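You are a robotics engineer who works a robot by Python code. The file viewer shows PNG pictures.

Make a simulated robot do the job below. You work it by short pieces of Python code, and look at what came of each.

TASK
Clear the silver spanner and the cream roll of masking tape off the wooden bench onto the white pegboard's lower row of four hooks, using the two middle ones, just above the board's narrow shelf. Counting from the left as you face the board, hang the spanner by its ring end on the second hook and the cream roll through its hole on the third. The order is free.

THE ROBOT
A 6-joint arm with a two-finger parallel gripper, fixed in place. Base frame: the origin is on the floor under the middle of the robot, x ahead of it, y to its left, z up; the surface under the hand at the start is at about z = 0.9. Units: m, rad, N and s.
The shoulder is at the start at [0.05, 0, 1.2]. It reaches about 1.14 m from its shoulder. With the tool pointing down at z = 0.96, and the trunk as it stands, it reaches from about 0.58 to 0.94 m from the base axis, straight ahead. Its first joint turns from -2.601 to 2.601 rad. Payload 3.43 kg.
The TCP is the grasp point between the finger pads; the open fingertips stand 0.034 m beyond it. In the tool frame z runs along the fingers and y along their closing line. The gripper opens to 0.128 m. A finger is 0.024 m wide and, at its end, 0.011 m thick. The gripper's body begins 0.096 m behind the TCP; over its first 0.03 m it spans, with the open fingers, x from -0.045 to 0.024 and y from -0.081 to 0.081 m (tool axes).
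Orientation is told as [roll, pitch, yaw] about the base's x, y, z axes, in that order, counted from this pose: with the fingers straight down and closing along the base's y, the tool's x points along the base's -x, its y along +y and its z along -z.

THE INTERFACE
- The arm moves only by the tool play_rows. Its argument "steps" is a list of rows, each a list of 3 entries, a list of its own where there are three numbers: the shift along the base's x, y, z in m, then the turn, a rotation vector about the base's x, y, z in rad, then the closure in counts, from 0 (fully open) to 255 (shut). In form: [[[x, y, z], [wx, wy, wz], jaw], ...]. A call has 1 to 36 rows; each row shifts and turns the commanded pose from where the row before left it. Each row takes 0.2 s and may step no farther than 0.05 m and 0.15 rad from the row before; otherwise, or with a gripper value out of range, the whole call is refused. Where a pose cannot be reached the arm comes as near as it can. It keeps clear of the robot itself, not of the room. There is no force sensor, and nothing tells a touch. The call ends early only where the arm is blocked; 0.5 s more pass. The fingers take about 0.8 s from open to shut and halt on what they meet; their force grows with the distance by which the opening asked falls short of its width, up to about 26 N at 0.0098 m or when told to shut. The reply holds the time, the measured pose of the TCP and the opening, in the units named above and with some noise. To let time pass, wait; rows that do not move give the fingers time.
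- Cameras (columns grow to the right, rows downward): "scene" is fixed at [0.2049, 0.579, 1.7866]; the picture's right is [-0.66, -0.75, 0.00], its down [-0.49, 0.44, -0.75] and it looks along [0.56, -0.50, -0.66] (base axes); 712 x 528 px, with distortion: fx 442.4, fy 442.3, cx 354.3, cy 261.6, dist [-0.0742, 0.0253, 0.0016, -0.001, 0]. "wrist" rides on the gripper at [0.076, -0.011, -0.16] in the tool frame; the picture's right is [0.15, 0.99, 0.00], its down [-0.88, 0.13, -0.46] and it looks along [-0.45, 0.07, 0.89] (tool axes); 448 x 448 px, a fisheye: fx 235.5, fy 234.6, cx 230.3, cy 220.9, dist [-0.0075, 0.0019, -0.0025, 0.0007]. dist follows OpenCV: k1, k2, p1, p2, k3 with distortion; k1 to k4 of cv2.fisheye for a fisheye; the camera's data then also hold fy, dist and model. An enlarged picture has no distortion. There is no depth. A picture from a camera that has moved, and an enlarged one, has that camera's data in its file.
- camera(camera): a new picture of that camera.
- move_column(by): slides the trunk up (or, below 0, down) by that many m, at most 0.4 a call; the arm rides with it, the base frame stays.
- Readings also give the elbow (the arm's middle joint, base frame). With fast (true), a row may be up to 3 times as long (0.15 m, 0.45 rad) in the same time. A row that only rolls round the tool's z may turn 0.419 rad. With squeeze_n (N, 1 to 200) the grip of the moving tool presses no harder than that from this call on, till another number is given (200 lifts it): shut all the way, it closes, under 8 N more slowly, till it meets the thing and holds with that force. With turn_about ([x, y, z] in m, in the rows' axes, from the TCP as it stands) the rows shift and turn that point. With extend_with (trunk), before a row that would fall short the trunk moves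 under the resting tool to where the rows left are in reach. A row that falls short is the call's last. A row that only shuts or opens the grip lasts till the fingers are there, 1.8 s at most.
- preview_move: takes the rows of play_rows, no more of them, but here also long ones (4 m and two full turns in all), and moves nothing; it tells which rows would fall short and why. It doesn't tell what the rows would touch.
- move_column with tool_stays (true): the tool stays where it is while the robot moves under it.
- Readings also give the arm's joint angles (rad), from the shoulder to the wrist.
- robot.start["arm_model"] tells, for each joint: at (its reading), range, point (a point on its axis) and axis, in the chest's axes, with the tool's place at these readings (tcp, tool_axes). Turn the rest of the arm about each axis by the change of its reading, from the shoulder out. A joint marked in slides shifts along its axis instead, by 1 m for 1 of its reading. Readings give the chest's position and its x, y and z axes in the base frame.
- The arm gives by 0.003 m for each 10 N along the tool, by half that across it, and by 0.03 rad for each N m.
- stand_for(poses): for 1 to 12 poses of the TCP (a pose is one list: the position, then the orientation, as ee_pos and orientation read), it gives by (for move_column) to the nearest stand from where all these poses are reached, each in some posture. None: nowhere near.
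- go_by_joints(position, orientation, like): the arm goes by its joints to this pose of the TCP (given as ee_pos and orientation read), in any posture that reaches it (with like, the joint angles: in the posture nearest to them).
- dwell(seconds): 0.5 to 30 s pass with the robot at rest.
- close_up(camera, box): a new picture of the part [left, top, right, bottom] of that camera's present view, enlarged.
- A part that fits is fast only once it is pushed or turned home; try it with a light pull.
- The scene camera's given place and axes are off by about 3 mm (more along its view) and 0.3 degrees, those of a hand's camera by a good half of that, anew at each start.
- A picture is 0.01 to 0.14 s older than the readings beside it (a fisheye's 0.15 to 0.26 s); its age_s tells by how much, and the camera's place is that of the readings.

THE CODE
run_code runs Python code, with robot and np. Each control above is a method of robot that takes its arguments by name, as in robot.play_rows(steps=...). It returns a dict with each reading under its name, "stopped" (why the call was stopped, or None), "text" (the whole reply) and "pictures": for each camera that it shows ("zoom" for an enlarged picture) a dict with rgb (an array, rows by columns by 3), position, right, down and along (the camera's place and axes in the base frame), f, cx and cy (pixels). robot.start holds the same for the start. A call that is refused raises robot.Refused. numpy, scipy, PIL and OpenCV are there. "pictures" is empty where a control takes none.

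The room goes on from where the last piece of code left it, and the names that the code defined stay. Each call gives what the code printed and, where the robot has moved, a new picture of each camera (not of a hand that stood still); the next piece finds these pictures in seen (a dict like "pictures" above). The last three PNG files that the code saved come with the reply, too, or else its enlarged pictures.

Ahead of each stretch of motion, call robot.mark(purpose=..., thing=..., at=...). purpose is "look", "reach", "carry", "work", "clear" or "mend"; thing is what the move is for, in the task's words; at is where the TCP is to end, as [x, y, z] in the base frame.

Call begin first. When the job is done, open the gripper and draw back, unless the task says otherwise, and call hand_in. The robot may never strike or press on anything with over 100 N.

Request:
begin()

```text
The code runs in /workdir/runs/start0.
t: 0.0
ee_pos: [0.793, -0.2242, 1.1134]
orientation: [0.0, 0.001, 0.0]
opening: 0.1279
joint angles: [0.291, 1.775, 0.0, 0.272, 0.0, -1.775, -0.291]
elbow: [0.6996, -0.1928, 1.3426]
trunk travel left (down, up): [-0.675, 0.035]
chest position: [-0.0009, 0.0006, 1.1996]
chest axes: [[1.0, 0.0, 0.0001], [0.0, 1.0, 0.0], [-0.0001, 0.0, 1.0]]
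at 0 s; pictures: scene, wrist
```

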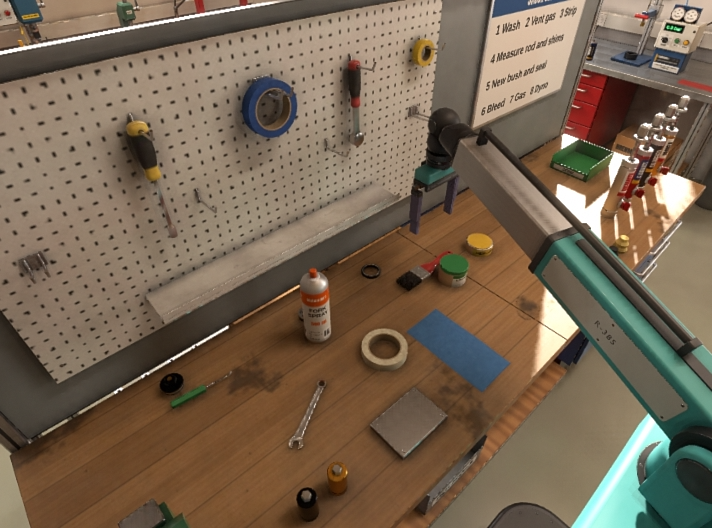

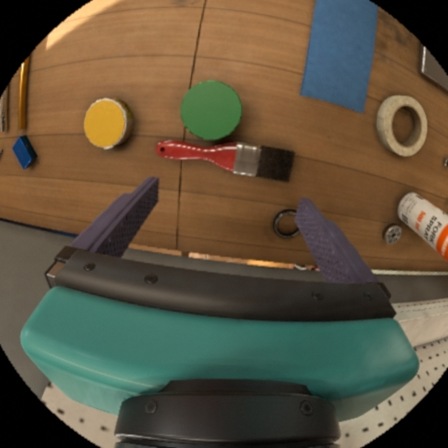

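```python
import pprint
s=robot.start
for k,v in s.items():
    if k!='pictures': print(k, v)
for k,p in s['pictures'].items():
    print(k,{a:b for a,b in p.items() if a!='rgb'})
from PIL import Image
z1=robot.close_up(camera='scene',box=[270,360,360,460])
z2=robot.close_up(camera='scene',box=[335,305,435,385])
z3=robot.close_up(camera='scene',box=[160,160,260,240])
print(z1['text'])
print({a:b for a,b in z1['pictures']['zoom'].items() if a!='rgb'}, z1['pictures']['zoom']['rgb'].shape)
```

```text
stopped None
text t: 0.0
ee_pos: [0.793, -0.2242, 1.1134]
orientation: [0.0, 0.001, 0.0]
opening: 0.1279
joint angles: [0.291, 1.775, 0.0, 0.272, 0.0, -1.775, -0.291]
elbow: [0.6996, -0.1928, 1.3426]
trunk travel left (down, up): [-0.675, 0.035]
chest position: [-0.0009, 0.0006, 1.1996]
chest axes: [[1.0, 0.0, 0.0001], [0.0, 1.0, 0.0], [-0.0001, 0.0, 1.0]]
t 0.0
ee_pos [0.793, -0.2242, 1.1134]
orientation [0.0, 0.001, 0.0]
opening 0.1279
joint angles [0.291, 1.775, 0.0, 0.272, 0.0, -1.775, -0.291]
elbow [0.6996, -0.1928, 1.3426]
trunk travel left (down, up) [-0.675, 0.035]
chest position [-0.0009, 0.0006, 1.1996]
chest axes [[1.0, 0.0, 0.0001], [0.0, 1.0, 0.0], [-0.0001, 0.0, 1.0]]
arm_model {'at': [0.29199, 1.77448, 0.0, 0.27262, 0.0, -1.77448, -0.29199], 'range': [[-2.56563, 2.56563], [0.66323, 2.40855], [0.0, 0.0], [0.0, 0.38397], [-2.86234, 2.86234], [-2.00713, 2.00713], [-3.00197, 3.00197]], 'point': [[0.0501, 0.0, -0.1298], [0.0501, 0.0, 0.0002], [0.4252, -0.1127, 0.081], [0.6996, -0.1952, 0.1402], [0.6996, -0.1952, 0.1402], [0.7934, -0.2234, 0.1604], [0.7934, -0.2234, 0.0954]], 'axis': [[-0.0001, 0.0, -1.0], [-0.2878, -0.9577, 0.0], [0.0, 0.0, 0.0], [0.9379, -0.2818, 0.2022], [0.9379, -0.2818, 0.2022], [-0.2878, -0.9577, 0.0], [-0.0001, 0.0, -1.0]], 'slides': [False, False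, False, True, False, False, False], 'tcp': [0.7934, -0.2234, -0.0856], 'tool_axes': [[-1.0, 0.0, 0.0001], [0.0, 1.0, 0.0], [-0.0001, 0.0, -1.0]]}
scene {'position': array([0.2049, 0.579 , 1.7866]), 'right': array([-0.6621, -0.7494,  0.    ]), 'down': array([-0.4935,  0.436 , -0.7526]), 'along': array([ 0.564 , -0.4983, -0.6585]), 'f': 442.4, 'cx': 354.3, 'cy': 261.6, 'fy': 442.3, 'dist': array([-0.0742,  0.0253,  0.0016, -0.001 ,  0.    ]), 'model': 'radial', 'age_s': 0.137}
wrist {'position': array([ 0.7183, -0.2339,  1.2742]), 'right': array([-1.468e-01,  9.891e-01,  5.000e-04]), 'down': array([0.8806, 0.1304, 0.4556]), 'along': array([ 0.4506,  0.0673, -0.8902]), 'f': 235.5, 'cx': 230.3, 'cy': 220.9, 'fy': 234.6, 'dist': array([-0.0075,  0.0019, -0.0025,  0.0007]), 'model': 'fisheye', 'age_s': 0.176}
5.13 times; it has an f, cx and cy of its own
{'position': array([0.2049, 0.579 , 1.7866]), 'right': array([-0.6621, -0.7494,  0.    ]), 'down': array([-0.4935,  0.436 , -0.7526]), 'along': array([ 0.564 , -0.4983, -0.6585]), 'f': 2269.0, 'cx': 560.0, 'cy': -506.2, 'age_s': 0.137} (526, 712, 3)
at 0 s; pictures: 002_zoom.png, 003_zoom.png, 004_zoom.png
```

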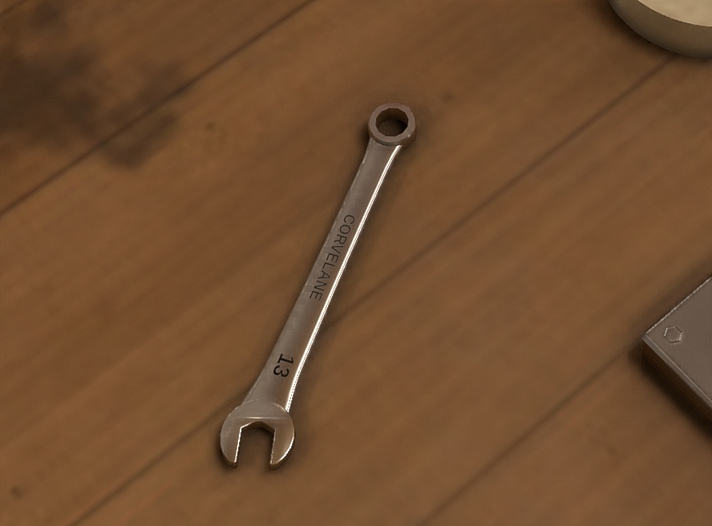

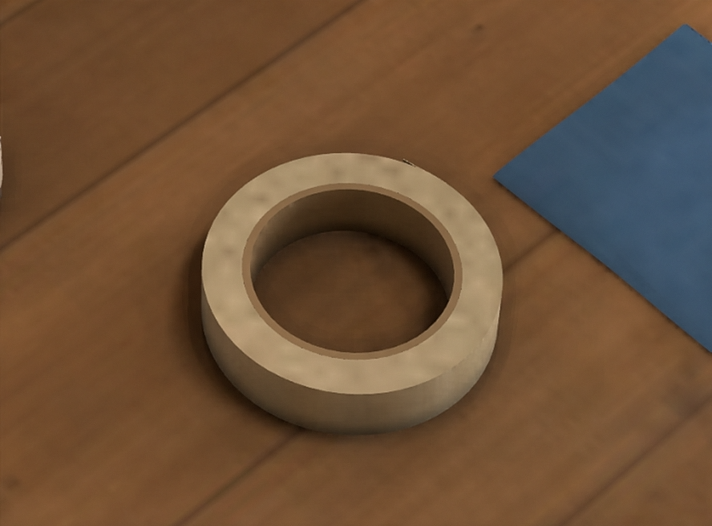

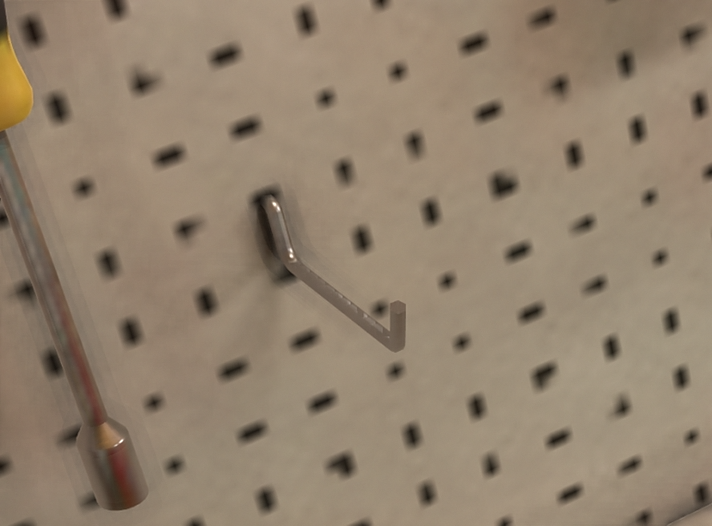

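```python
z4=robot.close_up(camera='scene',box=[295,110,385,180])
z5=robot.close_up(camera='scene',box=[0,220,110,310])
z6=robot.close_up(camera='scene',box=[370,70,460,150])
```

```text
at 0 s; pictures: 005_zoom.png, 006_zoom.png, 007_zoom.png
```

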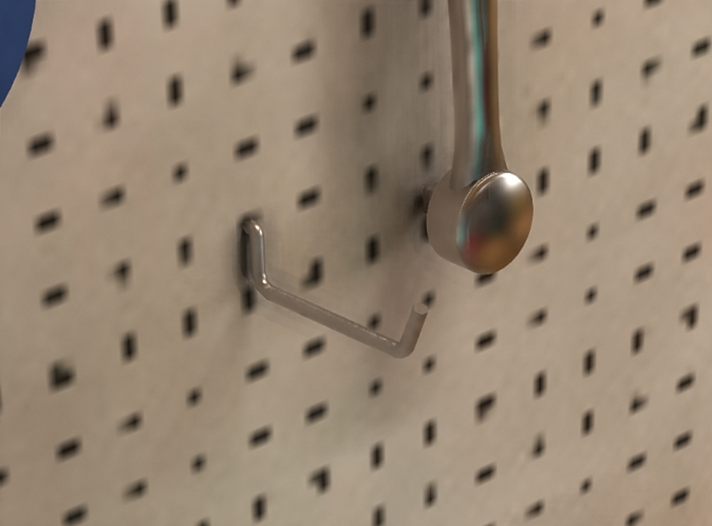

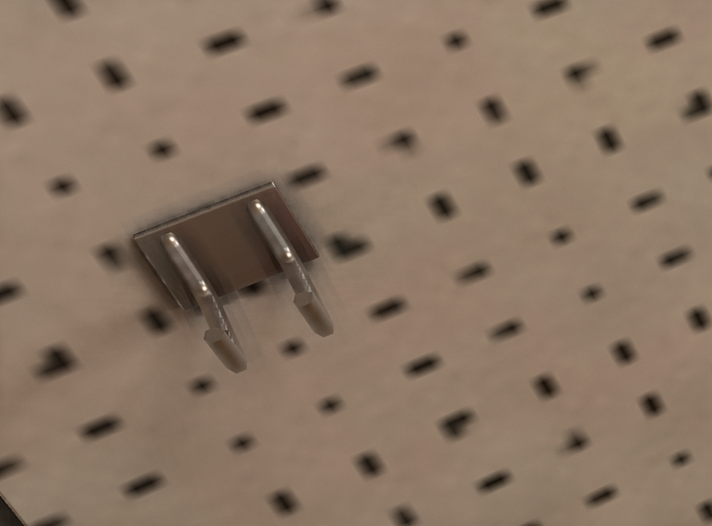

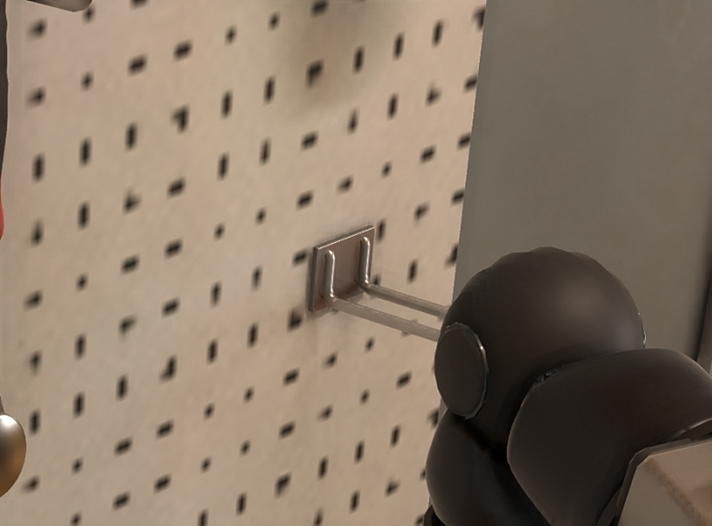

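```python
z7=robot.close_up(camera='scene',box=[110,130,430,370])
z8=robot.close_up(camera='scene',box=[250,240,520,440])
z9=robot.close_up(camera='wrist',box=[330,60,448,280])
```

```text
at 0 s; pictures: 008_zoom.png, 009_zoom.png, 010_zoom.png
```

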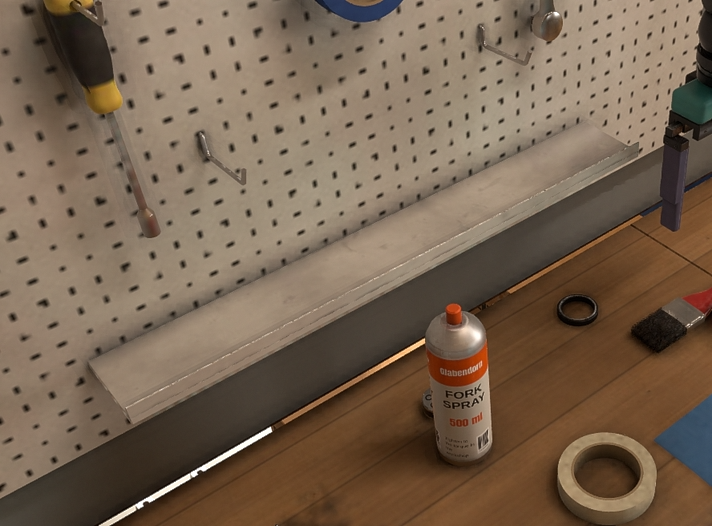

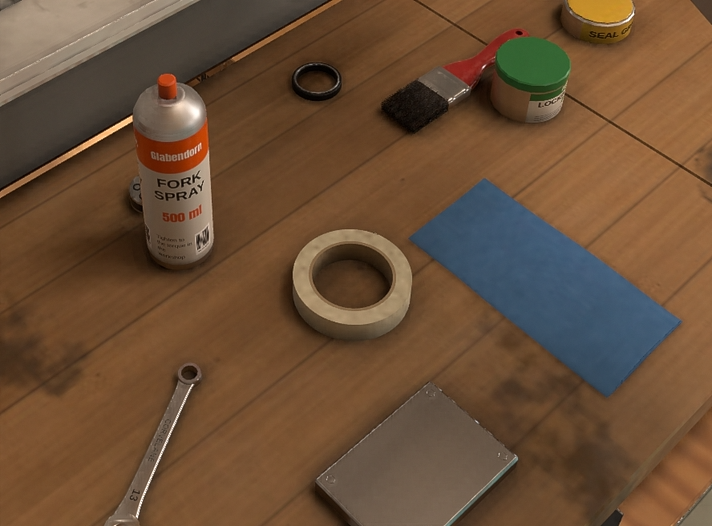

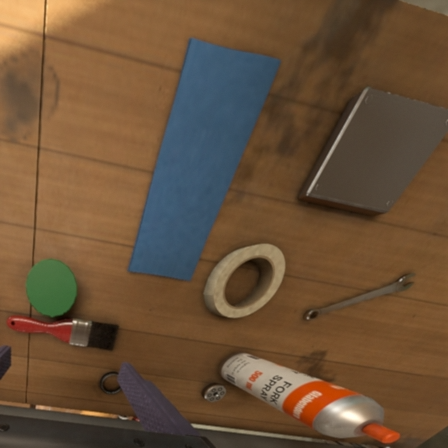

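```python
import cv2
from scipy.spatial.transform import Rotation as Rot
from scipy.optimize import least_squares
np.set_printoptions(precision=4,suppress=True)
def ray(p,u,v):
    fy=p.get('fy',p['f'])
    K=np.array([[p['f'],0,p['cx']],[0,fy,p['cy']],[0,0,1.]])
    pt=np.array([[[u,v]]],float)
    m=p.get('model')
    if m=='fisheye': x,y=cv2.fisheye.undistortPoints(pt,K,np.array(p['dist'],float))[0,0]
    elif m=='radial': x,y=cv2.undistortPoints(pt,K,np.array(p['dist'],float))[0,0]
    else: x,y=(u-p['cx'])/p['f'],(v-p['cy'])/fy
    d=x*np.array(p['right'])+y*np.array(p['down'])+np.array(p['along'])
    return np.array(p['position'],float),d/np.linalg.norm(d)
def proj(p,X):
    X=np.atleast_2d(X)-np.array(p['position'])
    c=np.stack([X@p['right'],X@p['down'],X@p['along']],1)
    fy=p.get('fy',p['f'])
    K=np.array([[p['f'],0,p['cx']],[0,fy,p['cy']],[0,0,1.]])
    m=p.get('model')
    if m=='fisheye': return cv2.fisheye.projectPoints(c.reshape(-1,1,3),np.zeros(3),np.zeros(3),K,np.array(p['dist'],float))[0].reshape(-1,2)
    if m=='radial': return cv2.projectPoints(c.reshape(-1,1,3),np.zeros(3),np.zeros(3),K,np.array(p['dist'],float))[0].reshape(-1,2)
    return np.stack([c[:,0]/c[:,2]*p['f']+p['cx'],c[:,1]/c[:,2]*fy+p['cy']],1)
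def onz(p,u,v,z):
    o,d=ray(p,u,v); return o+d*(z-o[2])/d[2]
def onx(p,u,v,x):
    o,d=ray(p,u,v); return o+d*(x-o[0])/d[0]
def tri(*rs):
    A=np.zeros((3,3));b=np.zeros(3)
    for o,d in rs:
        M=np.eye(3)-np.outer(d,d);A+=M;b+=M@o
    X=np.linalg.solve(A,b)
    return X,[round(float(np.linalg.norm((np.eye(3)-np.outer(d,d))@(X-o))),4) for o,d in rs]
Z=lambda z:z['pictures']['zoom']
S0=robot.start['pictures']['scene'];W0=robot.start['pictures']['wrist']
print({a:b for a,b in Z(z9).items() if a!='rgb'})
# blue sheet corners
for a,b in [((411,238),(193,280)),((486,179),(129,271)),((681,322),(191,39)),((609,396),(280,59))]:
    print(tri(ray(Z(z8),*a),ray(Z(z9),*b)))
print('ring',tri(ray(Z(z1),392,122),ray(Z(z9),311,314)))
print('can top',tri(ray(Z(z8),167,78),ray(Z(z9),393,438)))
print('black ring',tri(ray(Z(z8),316,78),ray(W0,286,223)))
z10=robot.close_up(camera='wrist',box=[365,85,440,165])
z11=robot.close_up(camera='wrist',box=[290,250,448,420])
z12=robot.close_up(camera='scene',box=[0,0,460,400])
```

```text
{'position': array([ 0.7183, -0.2339,  1.2742]), 'right': array([-0.1468,  0.9891,  0.0005]), 'down': array([0.8806, 0.1304, 0.4556]), 'along': array([ 0.4506,  0.0673, -0.8902]), 'f': 177.5, 'cx': 67.1, 'cy': 380.5, 'age_s': 0.176}
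(array([ 0.6676, -0.0099,  0.9028]), [0.0017, 0.0017])
(array([ 0.6712, -0.1287,  0.9003]), [0.0014, 0.0014])
(array([ 0.432 , -0.1269,  0.8997]), [0.0009, 0.0009])
(array([ 0.4293, -0.0121,  0.8998]), [0.0008, 0.0008])
ring (array([0.6904, 0.2502, 0.902 ]), [0.0006, 0.0006])
can top (array([0.8147, 0.1636, 1.1212]), [0.0002, 0.0002])
black ring (array([ 0.9002, -0.1031,  0.9   ]), [0.0029, 0.0029])
at 0 s; pictures: 011_zoom.png, 012_zoom.png, 013_zoom.png
```

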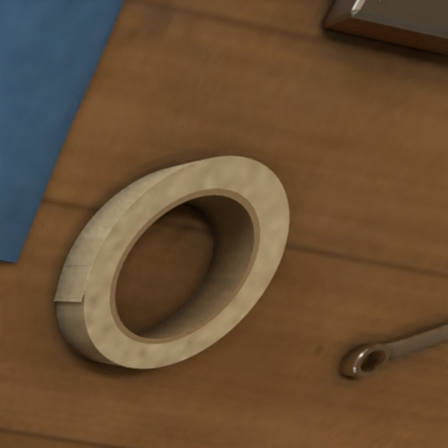

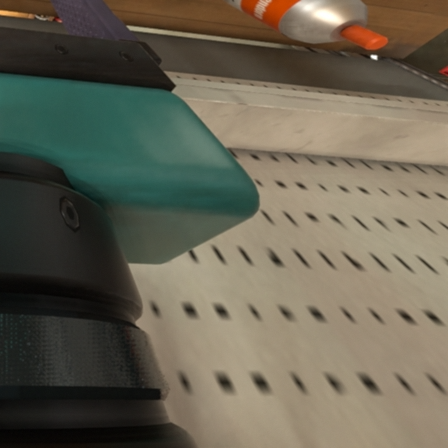

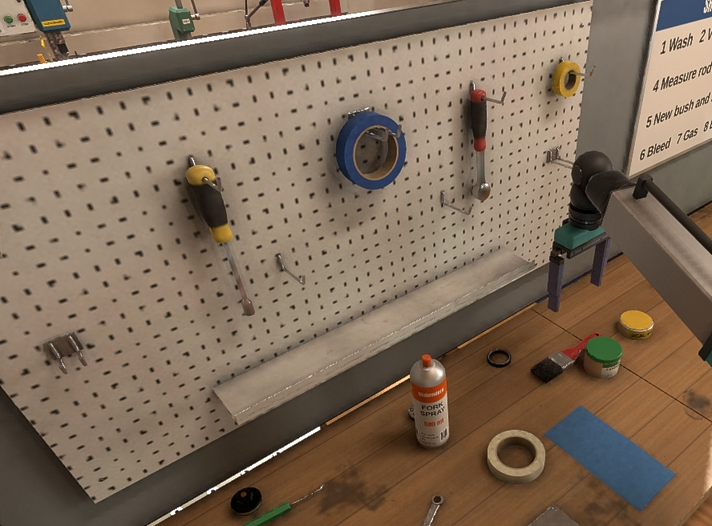

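```python
# spanner
for n,(u,v) in dict(ring=(392,121),jaw=(257,432),neck=(385,146),s1=(370,143),s2=(400,147),s3=(247,400),s4=(291,407),tipL=(234,463),tipR=(275,466),rL=(368,121),rR=(416,121),hL=(378,121),hR=(407,121)).items():
    print(n,onz(Z(z1),u,v,0.906))
# roll
p=Z(z2)
outer=[(202,270),(502,278),(352,153),(352,394)]
inner=[(250,272),(455,272),(352,190),(352,353)]
for zz in (0.92,0.924,0.93):
    P=np.array([onz(p,u,v,zz) for u,v in outer]);Q=np.array([onz(p,u,v,zz) for u,v in inner])
    print(zz,P.mean(0),np.linalg.norm(P[0]-P[1]),np.linalg.norm(P[2]-P[3]),Q.mean(0),np.linalg.norm(Q[0]-Q[1]),np.linalg.norm(Q[2]-Q[3]))
print('bottom front',onz(p,352,434,0.9),'top front',[onz(p,352,394,zz) for zz in (0.92,0.924,0.93)])
print('roll centre tri',tri(ray(p,352,271),ray(Z(z10),186,263)))
# back edge of the bench
for u,v in [(110,525),(272,430),(425,343),(515,290),(640,215)]:
    print(onz(Z(z7),u,v,0.9))
print('can base',onz(Z(z8),179,243,0.9))
```

```text
ring [0.6892 0.2515 0.906 ]
jaw [0.6121 0.3811 0.906 ]
neck [0.6812 0.2617 0.906 ]
s1 [0.6868 0.2658 0.906 ]
s2 [0.6764 0.2571 0.906 ]
s3 [0.6256 0.3763 0.906 ]
s4 [0.6115 0.3647 0.906 ]
tipL [0.6078 0.3953 0.906 ]
tipR [0.596  0.3839 0.906 ]
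rL [0.6964 0.2595 0.906 ]
rR [0.6821 0.2434 0.906 ]
hL [0.6934 0.2562 0.906 ]
hR [0.6848 0.2464 0.906 ]
0.92 [0.6618 0.0764 0.92  ] 0.11222333585003459 0.11262563263914947 [0.662  0.0761 0.92  ] 0.07682520128201324 0.07620983717382655
0.924 [0.6597 0.0787 0.924 ] 0.11170534214659564 0.11210578203846107 [0.6599 0.0784 0.924 ] 0.07647059615262493 0.07585807240496517
0.93 [0.6566 0.0822 0.93  ] 0.11092835159143731 0.11132600613742832 [0.6567 0.0819 0.93  ] 0.07593868845854214 0.07533042525167294
bottom front [0.6196 0.1165 0.9   ] top front [array([0.6225, 0.1149, 0.92  ]), array([0.6205, 0.1171, 0.924 ]), array([0.6176, 0.1203, 0.93  ])]
roll centre tri (array([0.6597, 0.077 , 0.9219]), [0.0013, 0.0013])
[0.9842 0.5295 0.9   ]
[0.9872 0.3265 0.9   ]
[0.9864 0.0975 0.9   ]
[ 0.9888 -0.0622  0.9   ]
[ 0.9953 -0.3237  0.9   ]
can base [0.8157 0.1651 0.9   ]
at 0 s; pictures: none, as the robot has not moved
```

```python
from scipy import ndimage as ndi
zs=[robot.close_up(camera='scene',box=b) for b in ([20,130,200,263],[170,130,350,263],[280,70,440,190])]
def blobs(p,thr=0.55):
    g=p['rgb'].astype(float).mean(2)
    bg=ndi.median_filter(g,size=41)
    m=(g<thr*bg)&(bg>90)
    l,n=ndi.label(m)
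    out=[]
    for i in range(1,n+1):
        ys,xs=np.nonzero(l==i)
        if 8<len(xs)<260 and np.ptp(xs)<26 and np.ptp(ys)<26: out.append((xs.mean(),ys.mean()))
    return np.array(out)
B=[blobs(Z(z)) for z in zs]
P=np.vstack([[onx(Z(z),u,v,1.0) for u,v in b] for z,b in zip(zs,B)])
print(len(P))
for ax in (1,2):
    ps=np.linspace(0.02,0.032,2401)
    sc=[abs(np.exp(2j*np.pi*P[:,ax]/q).mean()) for q in ps]
    print(ax,ps[np.argmax(sc)],max(sc))
# rectified board
def rect(p,x,y0,y1,z0,z1,res):
    ys=np.arange(y0,y1,-res);zz=np.arange(z0,z1,-res)
    Y,ZZ=np.meshgrid(ys,zz)
    uv=proj(p,np.stack([np.full(Y.size,x),Y.ravel(),ZZ.ravel()],1)).reshape(*Y.shape,2).astype(np.float32)
    return cv2.remap(p['rgb'],uv[...,0],uv[...,1],cv2.INTER_CUBIC)
Image.fromarray(rect(Z(z12),1.0,0.8,-0.5,1.7,0.9,0.00125)).save('rect.png')
```

```text
567
1 0.026160000000000003 0.9396923039989452
2 0.026205 0.9120453017636045
at 0 s; pictures: rect.png
```

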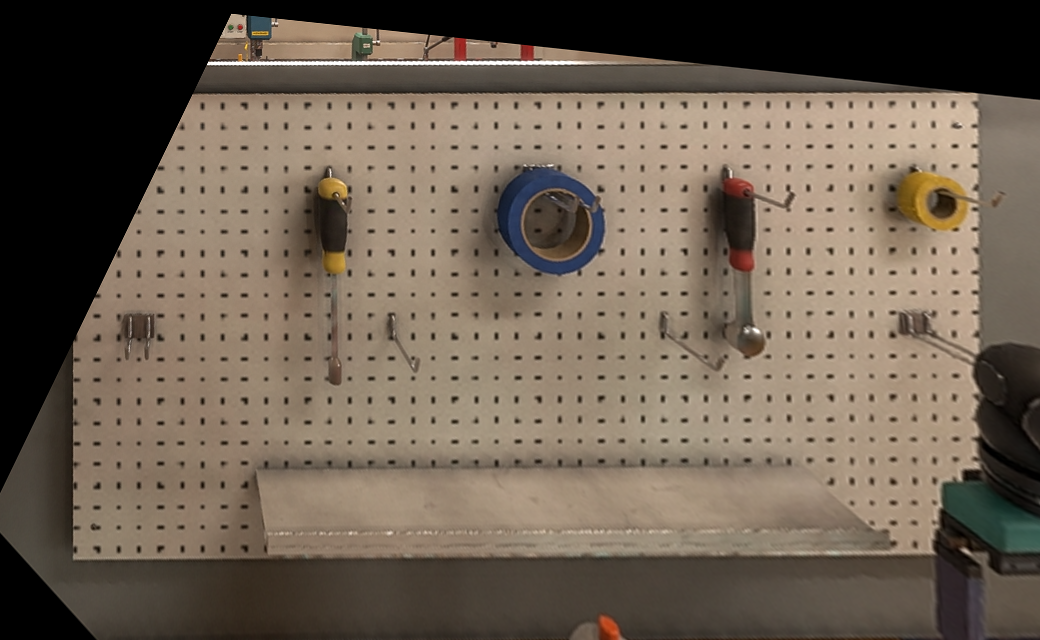

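```python
p=Z(z11)
pts=[(186,383),(225,382),(261,382),(298,382),(335,383),(370,383),(405,383),(436,384),(154,310),(190,311),(223,312),(255,313),(287,313),(316,314),(347,315),(377,315),(408,316),(437,317)]
Pw=np.array([onx(p,u,v,1.0) for u,v in pts]);print(Pw)
k=(Pw[7,1]-Pw[0,1])/7; k2=(Pw[17,1]-Pw[8,1])/9
print(k,k2,Pw[:8,2].mean()-Pw[8:,2].mean())
for kk in (k,k2):
    a=0.02618/0.7951;b=kk/(1-0.7183)
    X=(b*0.7183-a*0.2049)/(b-a);print(X,a*(X-0.2049))
def ony(p,u,v,y):
    o,d=ray(p,u,v); return o+d*(y-o[1])/d[1]
for XB in (0.976,):
  for nm,p,pp in (('h2',Z(z3),[(270,200),(292,262),(397,345),(398,305)]),('h3',Z(z4),[(254,226),(263,287),(402,351),(421,308)])):
    b=onx(p,*pp[1],XB-0.004)
    print(nm,b)
    Q=np.array([ony(p,u,v,b[1]) for u,v in pp]);print(Q, Q[2]-Q[1],Q[3]-Q[2])
```

```text
[[ 1.     -0.0504  1.2676]
 [ 1.     -0.022   1.2672]
 [ 1.      0.0046  1.2671]
 [ 1.      0.0327  1.267 ]
 [ 1.      0.0609  1.2673]
 [ 1.      0.0888  1.2672]
 [ 1.      0.1174  1.2671]
 [ 1.      0.1426  1.2674]
 [ 1.     -0.0522  1.2413]
 [ 1.     -0.0225  1.2412]
 [ 1.      0.0052  1.2413]
 [ 1.      0.0327  1.2413]
 [ 1.      0.0614  1.2408]
 [ 1.      0.0873  1.2409]
 [ 1.      0.1157  1.2409]
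 [ 1.      0.1445  1.2405]
 [ 1.      0.1742  1.2405]
 [ 1.      0.2024  1.2406]]
0.027573775667092747 0.028287689507902072 0.026297322551762203
0.978543037398273 0.025473493546832832
0.9687708559828253 0.025151728096629813
h2 [0.972  0.3174 1.2988]
[[0.9764 0.3174 1.3191]
 [0.972  0.3174 1.2988]
 [0.9024 0.3174 1.3037]
 [0.8938 0.3174 1.3222]] [-0.0696  0.      0.005 ] [-0.0085  0.      0.0185]
h3 [ 0.972  -0.0134  1.3003]
[[ 0.9753 -0.0134  1.3201]
 [ 0.972  -0.0134  1.3003]
 [ 0.9033 -0.0134  1.3048]
 [ 0.8941 -0.0134  1.3228]] [-0.0687  0.      0.0045] [-0.0092  0.      0.018 ]
at 0 s; pictures: none, as the robot has not moved
```

```python
za=robot.close_up(camera='scene',box=[125,265,215,335])
zb=robot.close_up(camera='scene',box=[340,165,425,230])
zc=robot.close_up(camera='scene',box=[300,368,345,402])
```

```text
at 0 s; pictures: 017_zoom.png, 018_zoom.png, 019_zoom.png
```

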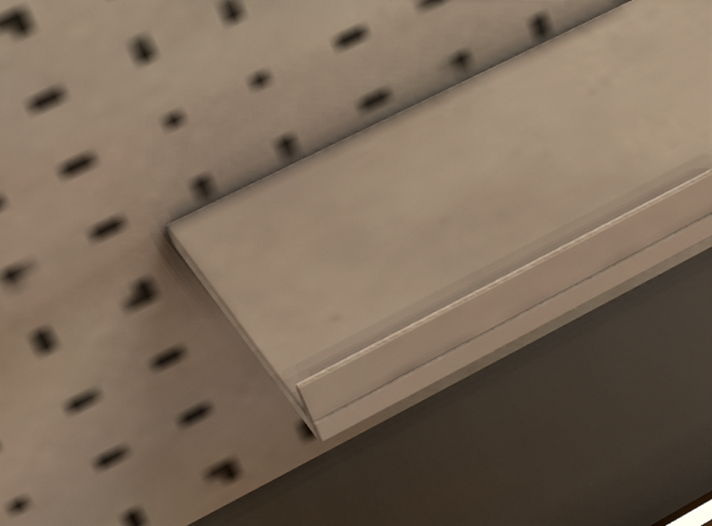

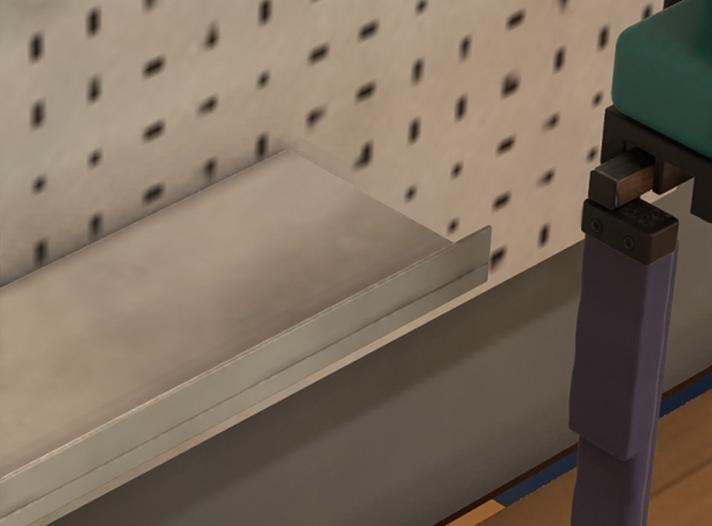

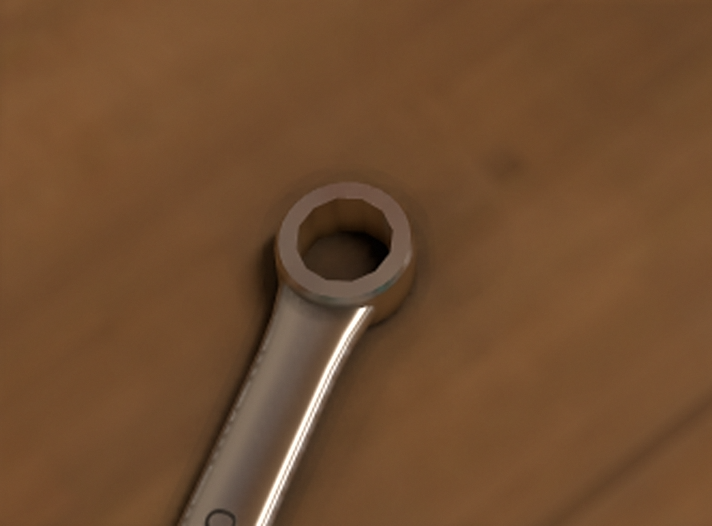

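```python
p=Z(za);b=onx(p,168,227,0.976);print('back',b)
for uv in [(299,385),(315,420),(324,441)]: print(ony(p,*uv,b[1]))
print('front top at same z',onz(p,315,420,b[2]))
p=Z(zb);b=onx(p,291,148,0.976);print('back',b)
for uv in [(491,226),(489,262),(488,281)]: print(ony(p,*uv,b[1]))
p=Z(zc)
for zz in (0.906,0.909):
    c=onz(p,345,239,zz)
    print(c,[np.linalg.norm(onz(p,*uv,zz)-c).round(4) for uv in [(298,240),(393,240),(345,198),(345,281),(278,240),(412,240),(345,182),(345,295)]])
print('hole far bottom edge', onz(p,345,231,0.9), 'far top', [onz(p,345,198,zz) for zz in (0.906,0.908,0.91)])
print('shank',onz(p,240,400,0.906),onz(p,305,430,0.906))
```

```text
back [0.976  0.483  1.1319]
[0.8728 0.483  1.1528]
[0.8715 0.483  1.1403]
[0.8716 0.483  1.1319]
front top at same z [0.8801 0.4818 1.1319]
back [ 0.976  -0.1783  1.1359]
[ 0.8799 -0.1783  1.1495]
[ 0.8796 -0.1783  1.1356]
[ 0.8794 -0.1783  1.1282]
[0.6888 0.2517 0.906 ] [np.float64(0.0072), np.float64(0.0074), np.float64(0.0073), np.float64(0.0074), np.float64(0.0103), np.float64(0.0103), np.float64(0.0102), np.float64(0.0099)]
[0.6872 0.2528 0.909 ] [np.float64(0.0072), np.float64(0.0074), np.float64(0.0073), np.float64(0.0074), np.float64(0.0103), np.float64(0.0103), np.float64(0.0102), np.float64(0.0099)]
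hole far bottom edge [0.6932 0.2486 0.9   ] far top [array([0.6946, 0.2472, 0.906 ]), array([0.6935, 0.2479, 0.908 ]), array([0.6924, 0.2487, 0.91  ])]
shank [0.6773 0.281  0.906 ] [0.6667 0.2768 0.906 ]
at 0 s; pictures: none, as the robot has not moved
```

```python
print('ratchet face',ony(Z(z4),495,222,-0.0845),ony(Z(z4),445,212,-0.0845))
R0=np.diag([-1.,1,-1])
def Rof(o): return Rot.from_euler('xyz',o).as_matrix()@R0
def eul(R): return Rot.from_matrix(R@R0.T).as_euler('xyz')
class St: pass
st=St(); st.p=np.array(robot.start['ee_pos'],float); st.R=Rof([0,0,0]); st.jaw=0; st.last=robot.start
from scipy.spatial.transform import Slerp
from scipy.interpolate import PchipInterpolator
def rows_from(poses,jaws):
    rows=[];p,R=st.p,st.R
    for (q,Q),j in zip(poses,jaws):
        rows.append([[float(a) for a in q-p],[float(a) for a in Rot.from_matrix(Q@R.T).as_rotvec()],int(round(j))]);p,R=q,Q
    return rows
def path(wps,v=0.04,w=0.12,ramp=2.0):
    # smooth path from the commanded pose through the waypoints (pos,R), eased at both ends
    P=[st.p]+[np.array(a,float) for a,_ in wps];Rs=[st.R]+[b for _,b in wps]
    L=[max(np.linalg.norm(P[i+1]-P[i])/v,Rot.from_matrix(Rs[i+1]@Rs[i].T).magnitude()/w,1e-3) for i in range(len(wps))]
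    T=np.r_[0,np.cumsum(L)]
    fp=PchipInterpolator(T,np.array(P)) if len(wps)>1 else (lambda t:P[0]+np.outer(t/T[-1],P[1]-P[0]))
    sl=Slerp(T,Rot.from_matrix(np.array(Rs)))
    tt=np.linspace(0,T[-1],600);pp=fp(tt);rr=sl(tt)
    ds=np.maximum(np.linalg.norm(np.diff(pp,axis=0),axis=1)/v,(rr[1:]*rr[:-1].inv()).magnitude()/w)
    S=np.r_[0,np.cumsum(ds+1e-9)]
    n=1
    while True:
        k=np.arange(n)+0.5;sp=np.minimum(1,np.minimum(k,n-k)/ramp)
        if sp.sum()>=S[-1]: break
        n+=1
    t=np.clip(np.interp(np.cumsum(sp)/sp.sum()*S[-1],S,tt),0,T[-1])
    return list(zip(fp(t),sl(t).as_matrix()))
def play(poses,jaw=None,**kw):
    jaws=[st.jaw]*len(poses) if jaw is None else ([jaw]*len(poses) if np.isscalar(jaw) else jaw)
    r=robot.play_rows(steps=rows_from(poses,jaws),**kw)
    st.p,st.R=np.array(poses[-1][0]),poses[-1][1];st.jaw=jaws[-1];st.last=r
    print('stopped',r['stopped'],'t',r['t'],'pos',r['ee_pos'],'err mm',((np.array(r['ee_pos'])-st.p)*1e3).round(1),'rot err',Rot.from_matrix(Rof(r['orientation'])@st.R.T).as_rotvec().round(4),'open',r['opening'],'q',r['joint angles'])
    return r
def prev(poses):
    r=robot.preview_move(steps=rows_from(poses,[st.jaw]*len(poses)));print(len(poses),r['text'])
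tgt=[0.66,0.078,1.01]
ps=path([([0.69,0.01,1.065],Rof([0,0,0])),(tgt,Rof([0,0,0]))])
prev(ps)
robot.mark(purpose='reach',thing='cream roll of masking tape',at=[0.66,0.078,0.938])
r=play(ps)
```

```text
ratchet face [ 0.9395 -0.0845  1.3118] [ 0.9642 -0.0845  1.3064]
11 every row is in reach
stopped None t 2.6 pos [0.6599, 0.0812, 1.0106] err mm [-0.1  3.2  0.6] rot err [-0.001 -0.001 -0.   ] open 0.1279 q [-0.133, 1.663, 0.0, 0.098, -0.002, -1.662, 0.133]
at 3 s; pictures: scene, wrist
```

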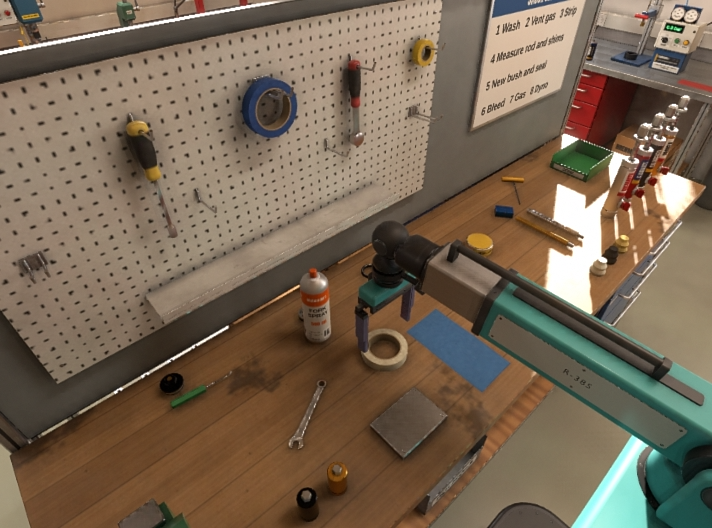

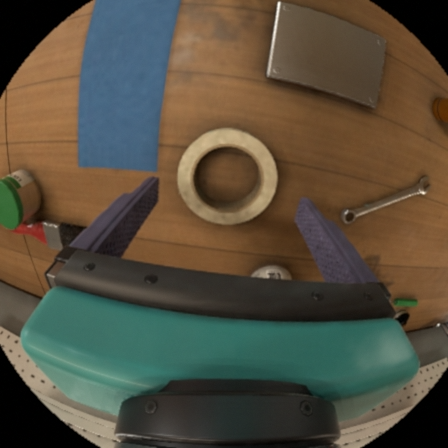

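```python
c=robot.camera(camera='wrist');print(c['text']);W1=c['pictures']['wrist']
def tool_from_cam(p):
    Rc=np.array([p['right'],p['down'],p['along']]).T
    R=Rc@CamR.T
    return np.array(p['position'])-R@CamP,R
Rs0=Rof(robot.start['orientation']);CamR=Rs0.T@np.array([W0['right'],W0['down'],W0['along']]).T;CamP=Rs0.T@(W0['position']-np.array(robot.start['ee_pos']))
print(CamP,CamR)
print(tool_from_cam(seen['wrist'])[0],tool_from_cam(W1)[0])
w1=robot.close_up(camera='wrist',box=[145,100,325,250])
w2=robot.close_up(camera='wrist',box=[335,160,440,240])
```

```text
taken
[ 0.0749 -0.0097 -0.1607] [[ 0.1468 -0.8801 -0.4515]
 [ 0.9891  0.1304  0.0673]
 [-0.0004 -0.4565  0.8897]]
[0.6595 0.0792 1.0085] [0.6595 0.0792 1.0085]
at 3 s; pictures: 024_zoom.png, 025_zoom.png
```

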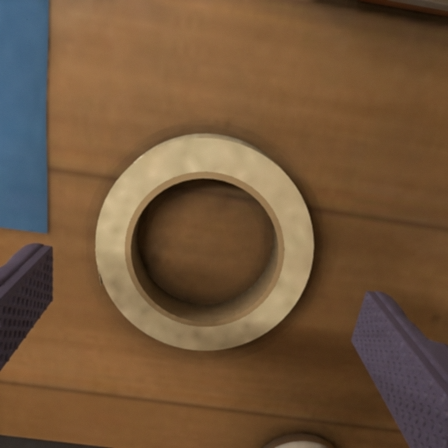

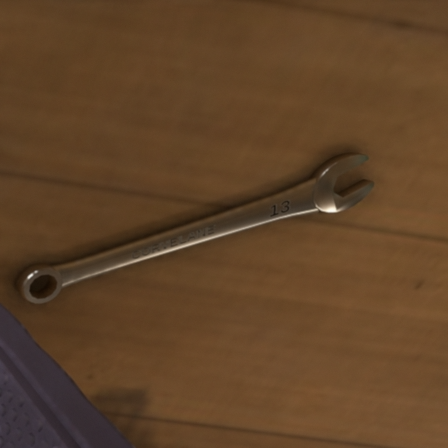

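```python
p=Z(w1);print(p['position'])
def circ(P):
    A=np.c_[2*P[:,:2],np.ones(len(P))];s=np.linalg.lstsq(A,(P[:,:2]**2).sum(1),rcond=None)[0]
    return s[:2],np.sqrt(s[2]+s[0]**2+s[1]**2)
for zz in (0.921,0.924,0.927):
    print(zz,circ(np.array([onz(p,u,v,zz) for u,v in [(95,245),(315,245),(205,350),(205,137)]])),circ(np.array([onz(p,u,v,zz) for u,v in [(132,250),(277,250),(205,179),(205,320)]])))
print(tri(ray(Z(z2),352,271),ray(p,204.5,247)))
p=Z(w2)
a=onz(p,42,287,0.9085);t1=onz(p,368,157,0.9065);t2=onz(p,373,182,0.9065)
print(a,t1,t2,np.linalg.norm((t1+t2)/2-a))
print(tri(ray(p,42,287),ray(Z(zc),345,239)),tri(ray(p,368,157),ray(Z(z1),275,465)),tri(ray(p,373,182),ray(Z(z1),234,462)))
# fingertips as seen
for uv in [(53,247),(53,305),(368,293),(353,340)]:
    o,d=ray(Z(w1),*uv);print(onz(Z(w1),*uv,1.009-0.034))
```

```text
[0.5848 0.0701 1.1693]
0.921 (array([0.6607, 0.0777]), np.float64(0.05565791711021748)) (array([0.6608, 0.0775]), np.float64(0.03692094258373651))
0.924 (array([0.6597, 0.0776]), np.float64(0.05498544932394209)) (array([0.6599, 0.0774]), np.float64(0.03647485789686402))
0.927 (array([0.6588, 0.0775]), np.float64(0.05431298153767836)) (array([0.6589, 0.0773]), np.float64(0.03602877320998867))
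(array([0.6584, 0.0776, 0.9229]), [0.0019, 0.0019])
[0.688  0.2476 0.9085] [0.6005 0.375  0.9065] [0.6112 0.3854 0.9065] 0.15603338989154245
(array([0.69  , 0.2509, 0.9038]), [0.0001, 0.0001]) (array([0.6001, 0.3824, 0.8997]), [0.0009, 0.0009]) (array([0.6115, 0.3938, 0.8994]), [0.0004, 0.0004])
[0.6501 0.0159 0.975 ]
[0.6753 0.016  0.975 ]
[0.6508 0.1452 0.975 ]
[0.6729 0.145  0.975 ]
at 3 s; pictures: none, as the robot has not moved
```

```python
ps=path([([0.659,0.0765,0.9385],Rof([0,0,0]))],v=0.025)
r=play(ps+[ps[-1]],jaw=[0]*len(ps)+[255])
```

```text
stopped None t 5.2 pos [0.6593, 0.0773, 0.9383] err mm [ 0.3  0.8 -0.2] rot err [0.    0.001 0.   ] open 0.1109 q [-0.126, 1.545, 0.0, 0.094, 0.0, -1.545, 0.126]
at 5 s; pictures: scene, wrist
```

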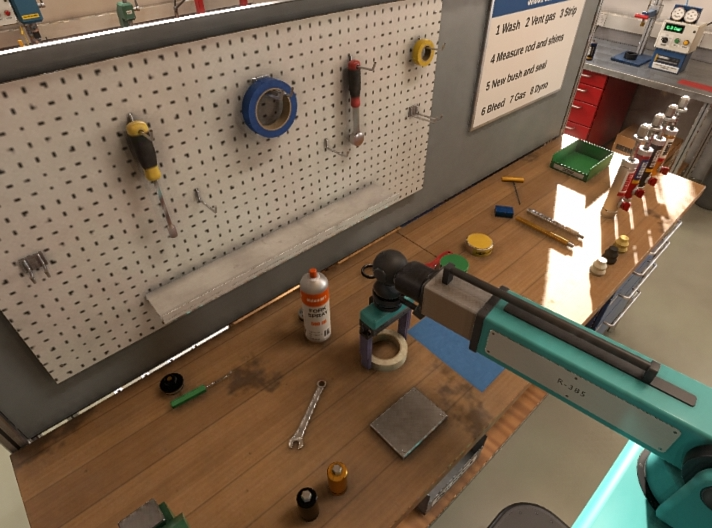

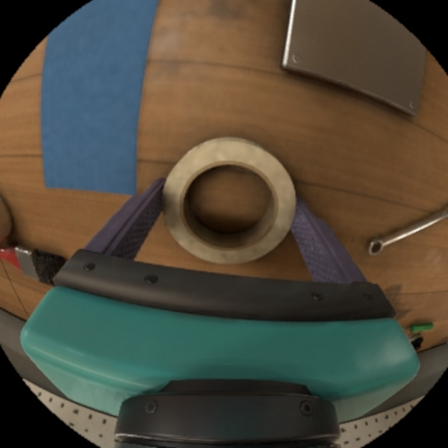

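```python
W2=seen['wrist']
w3=robot.close_up(camera='wrist',box=[355,195,448,270])
d=np.radians
ps=path([([0.664,0.066,0.995],Rof([0,d(-4),0])),([0.745,0.003,1.15],Rof([0,d(-42),0])),([0.82,-0.0134,1.303],Rof([0,d(-86),0]))],v=0.04,w=0.13)
pr=robot.preview_move(steps=rows_from(ps,[255]*len(ps)));print(len(ps),pr['text'])
if 'every row' in pr['text']:
    robot.mark(purpose='carry',thing='cream roll of masking tape',at=[0.895,-0.0134,1.27])
    r=play(ps)
```

```text
15 every row is in reach
stopped None t 8.6 pos [0.8209, -0.0127, 1.3035] err mm [0.9 0.7 0.5] rot err [-0.0018  0.001   0.0021] open 0.0 q [0.024, 1.798, 0.0, 0.019, 0.082, -0.298, -0.082]
at 9 s; pictures: scene, wrist, 028_zoom.png
```

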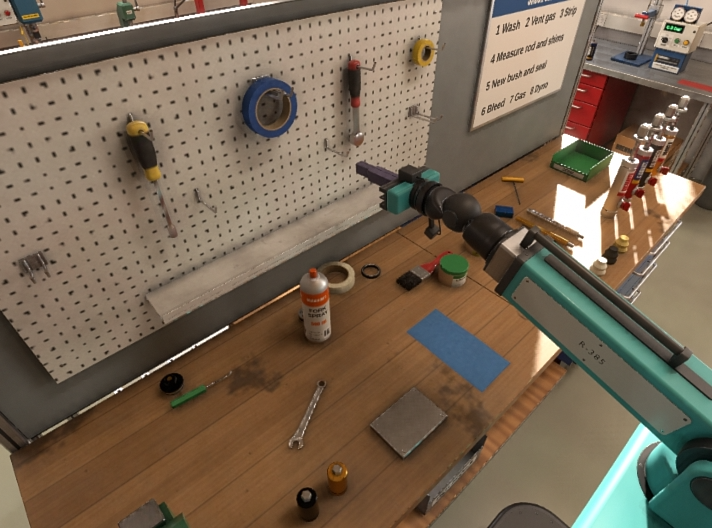

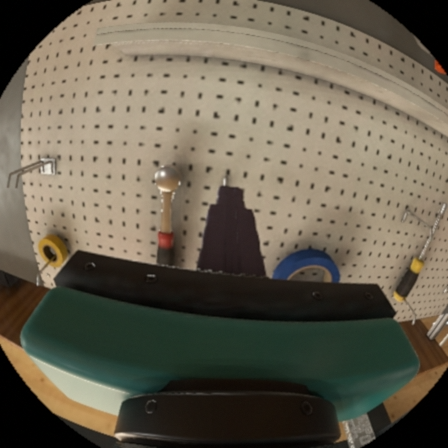

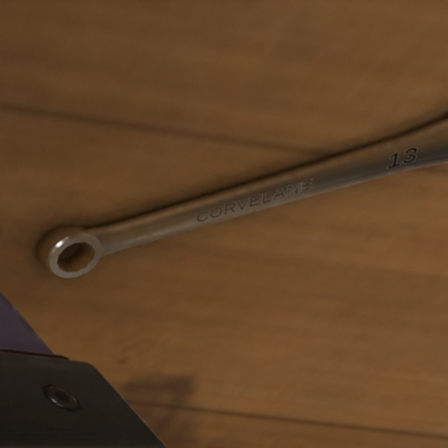

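```python
W3=seen['wrist'];S3=seen['scene']
wa=robot.close_up(camera='wrist',box=[90,0,330,120])
wb=robot.close_up(camera='wrist',box=[380,170,448,250])
y1=robot.close_up(camera='scene',box=[290,235,400,320])
y2=robot.close_up(camera='scene',box=[250,240,520,440])
y3=robot.close_up(camera='scene',box=[335,140,445,225])
print(W2['position'],W3['position'])
```

```text
[0.5847 0.0651 1.098 ] [ 0.6574 -0.024   1.2383]
at 9 s; pictures: 034_zoom.png, 035_zoom.png, 036_zoom.png
```

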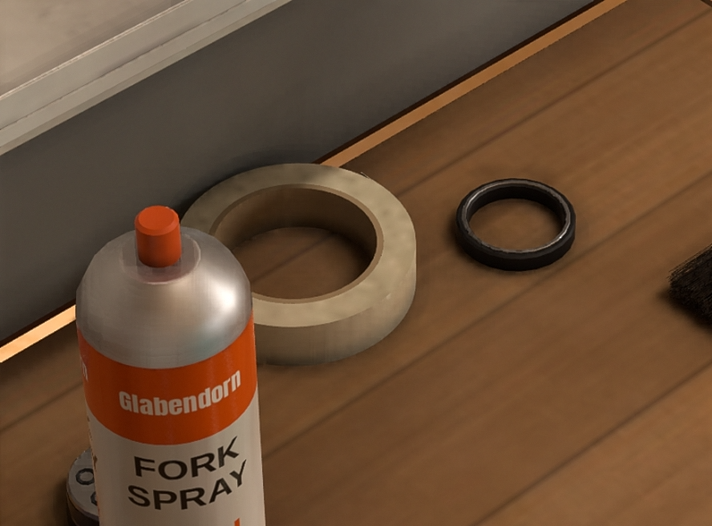

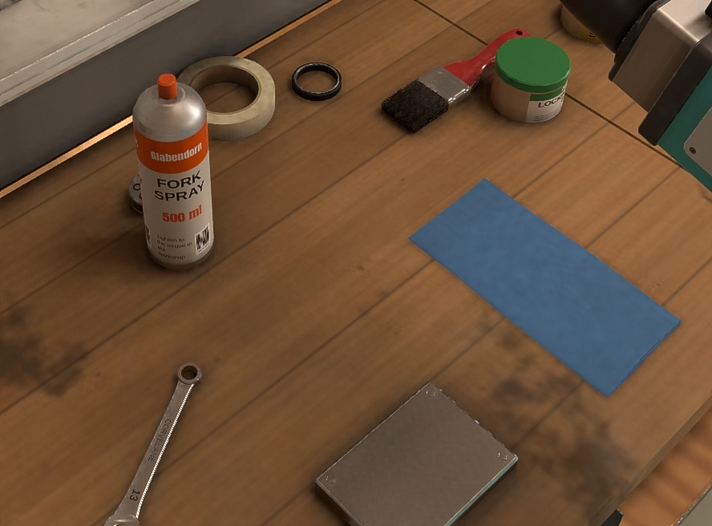

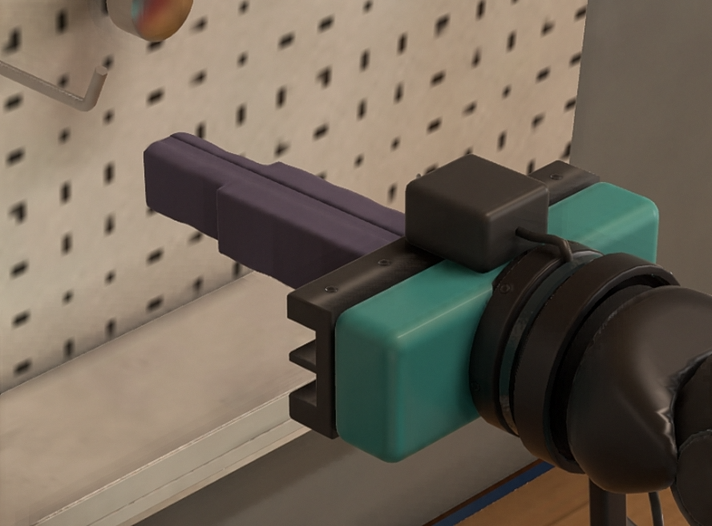

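```python
p=Z(y1)
Po=np.array([onz(p,u,v,0.924) for u,v in [(416,245),(300,163),(300,326),(185,215),(375,305),(230,176),(385,190)]]);print(circ(Po))
Pi=np.array([onz(p,u,v,0.924) for u,v in [(377,243),(295,189),(295,299),(217,232),(352,283),(245,202)]]);print(circ(Pi))
print('black ring',onz(p,516,217,0.908),np.linalg.norm(onz(p,457,217,0.908)-onz(p,576,217,0.908)))
print('wall foot',onz(p,330,157,0.9),onz(p,600,5,0.9),onz(p,335,166,0.9))
Image.fromarray(W2['rgb'][120:290,130:330]).resize((1000,850),Image.LANCZOS).save('g.png')
Image.fromarray(Z(wa)['rgb']).resize((896,896*Z(wa)['rgb'].shape[0]//Z(wa)['rgb'].shape[1]),Image.LANCZOS).save('wa.png')
Image.fromarray(Z(wb)['rgb']).resize((896,896*Z(wb)['rgb'].shape[0]//Z(wb)['rgb'].shape[1]),Image.LANCZOS).save('wb.png')
```

```text
(array([0.9391, 0.0037]), np.float64(0.05595119297139581))
(array([0.9385, 0.0037]), np.float64(0.03771699434077402))
black ring [ 0.8964 -0.0975  0.908 ] 0.05691638027576466
wall foot [ 0.9958 -0.0648  0.9   ] [ 0.9949 -0.2507  0.9   ] [ 0.989  -0.0623  0.9   ]
at 9 s; pictures: g.png, wa.png, wb.png
```

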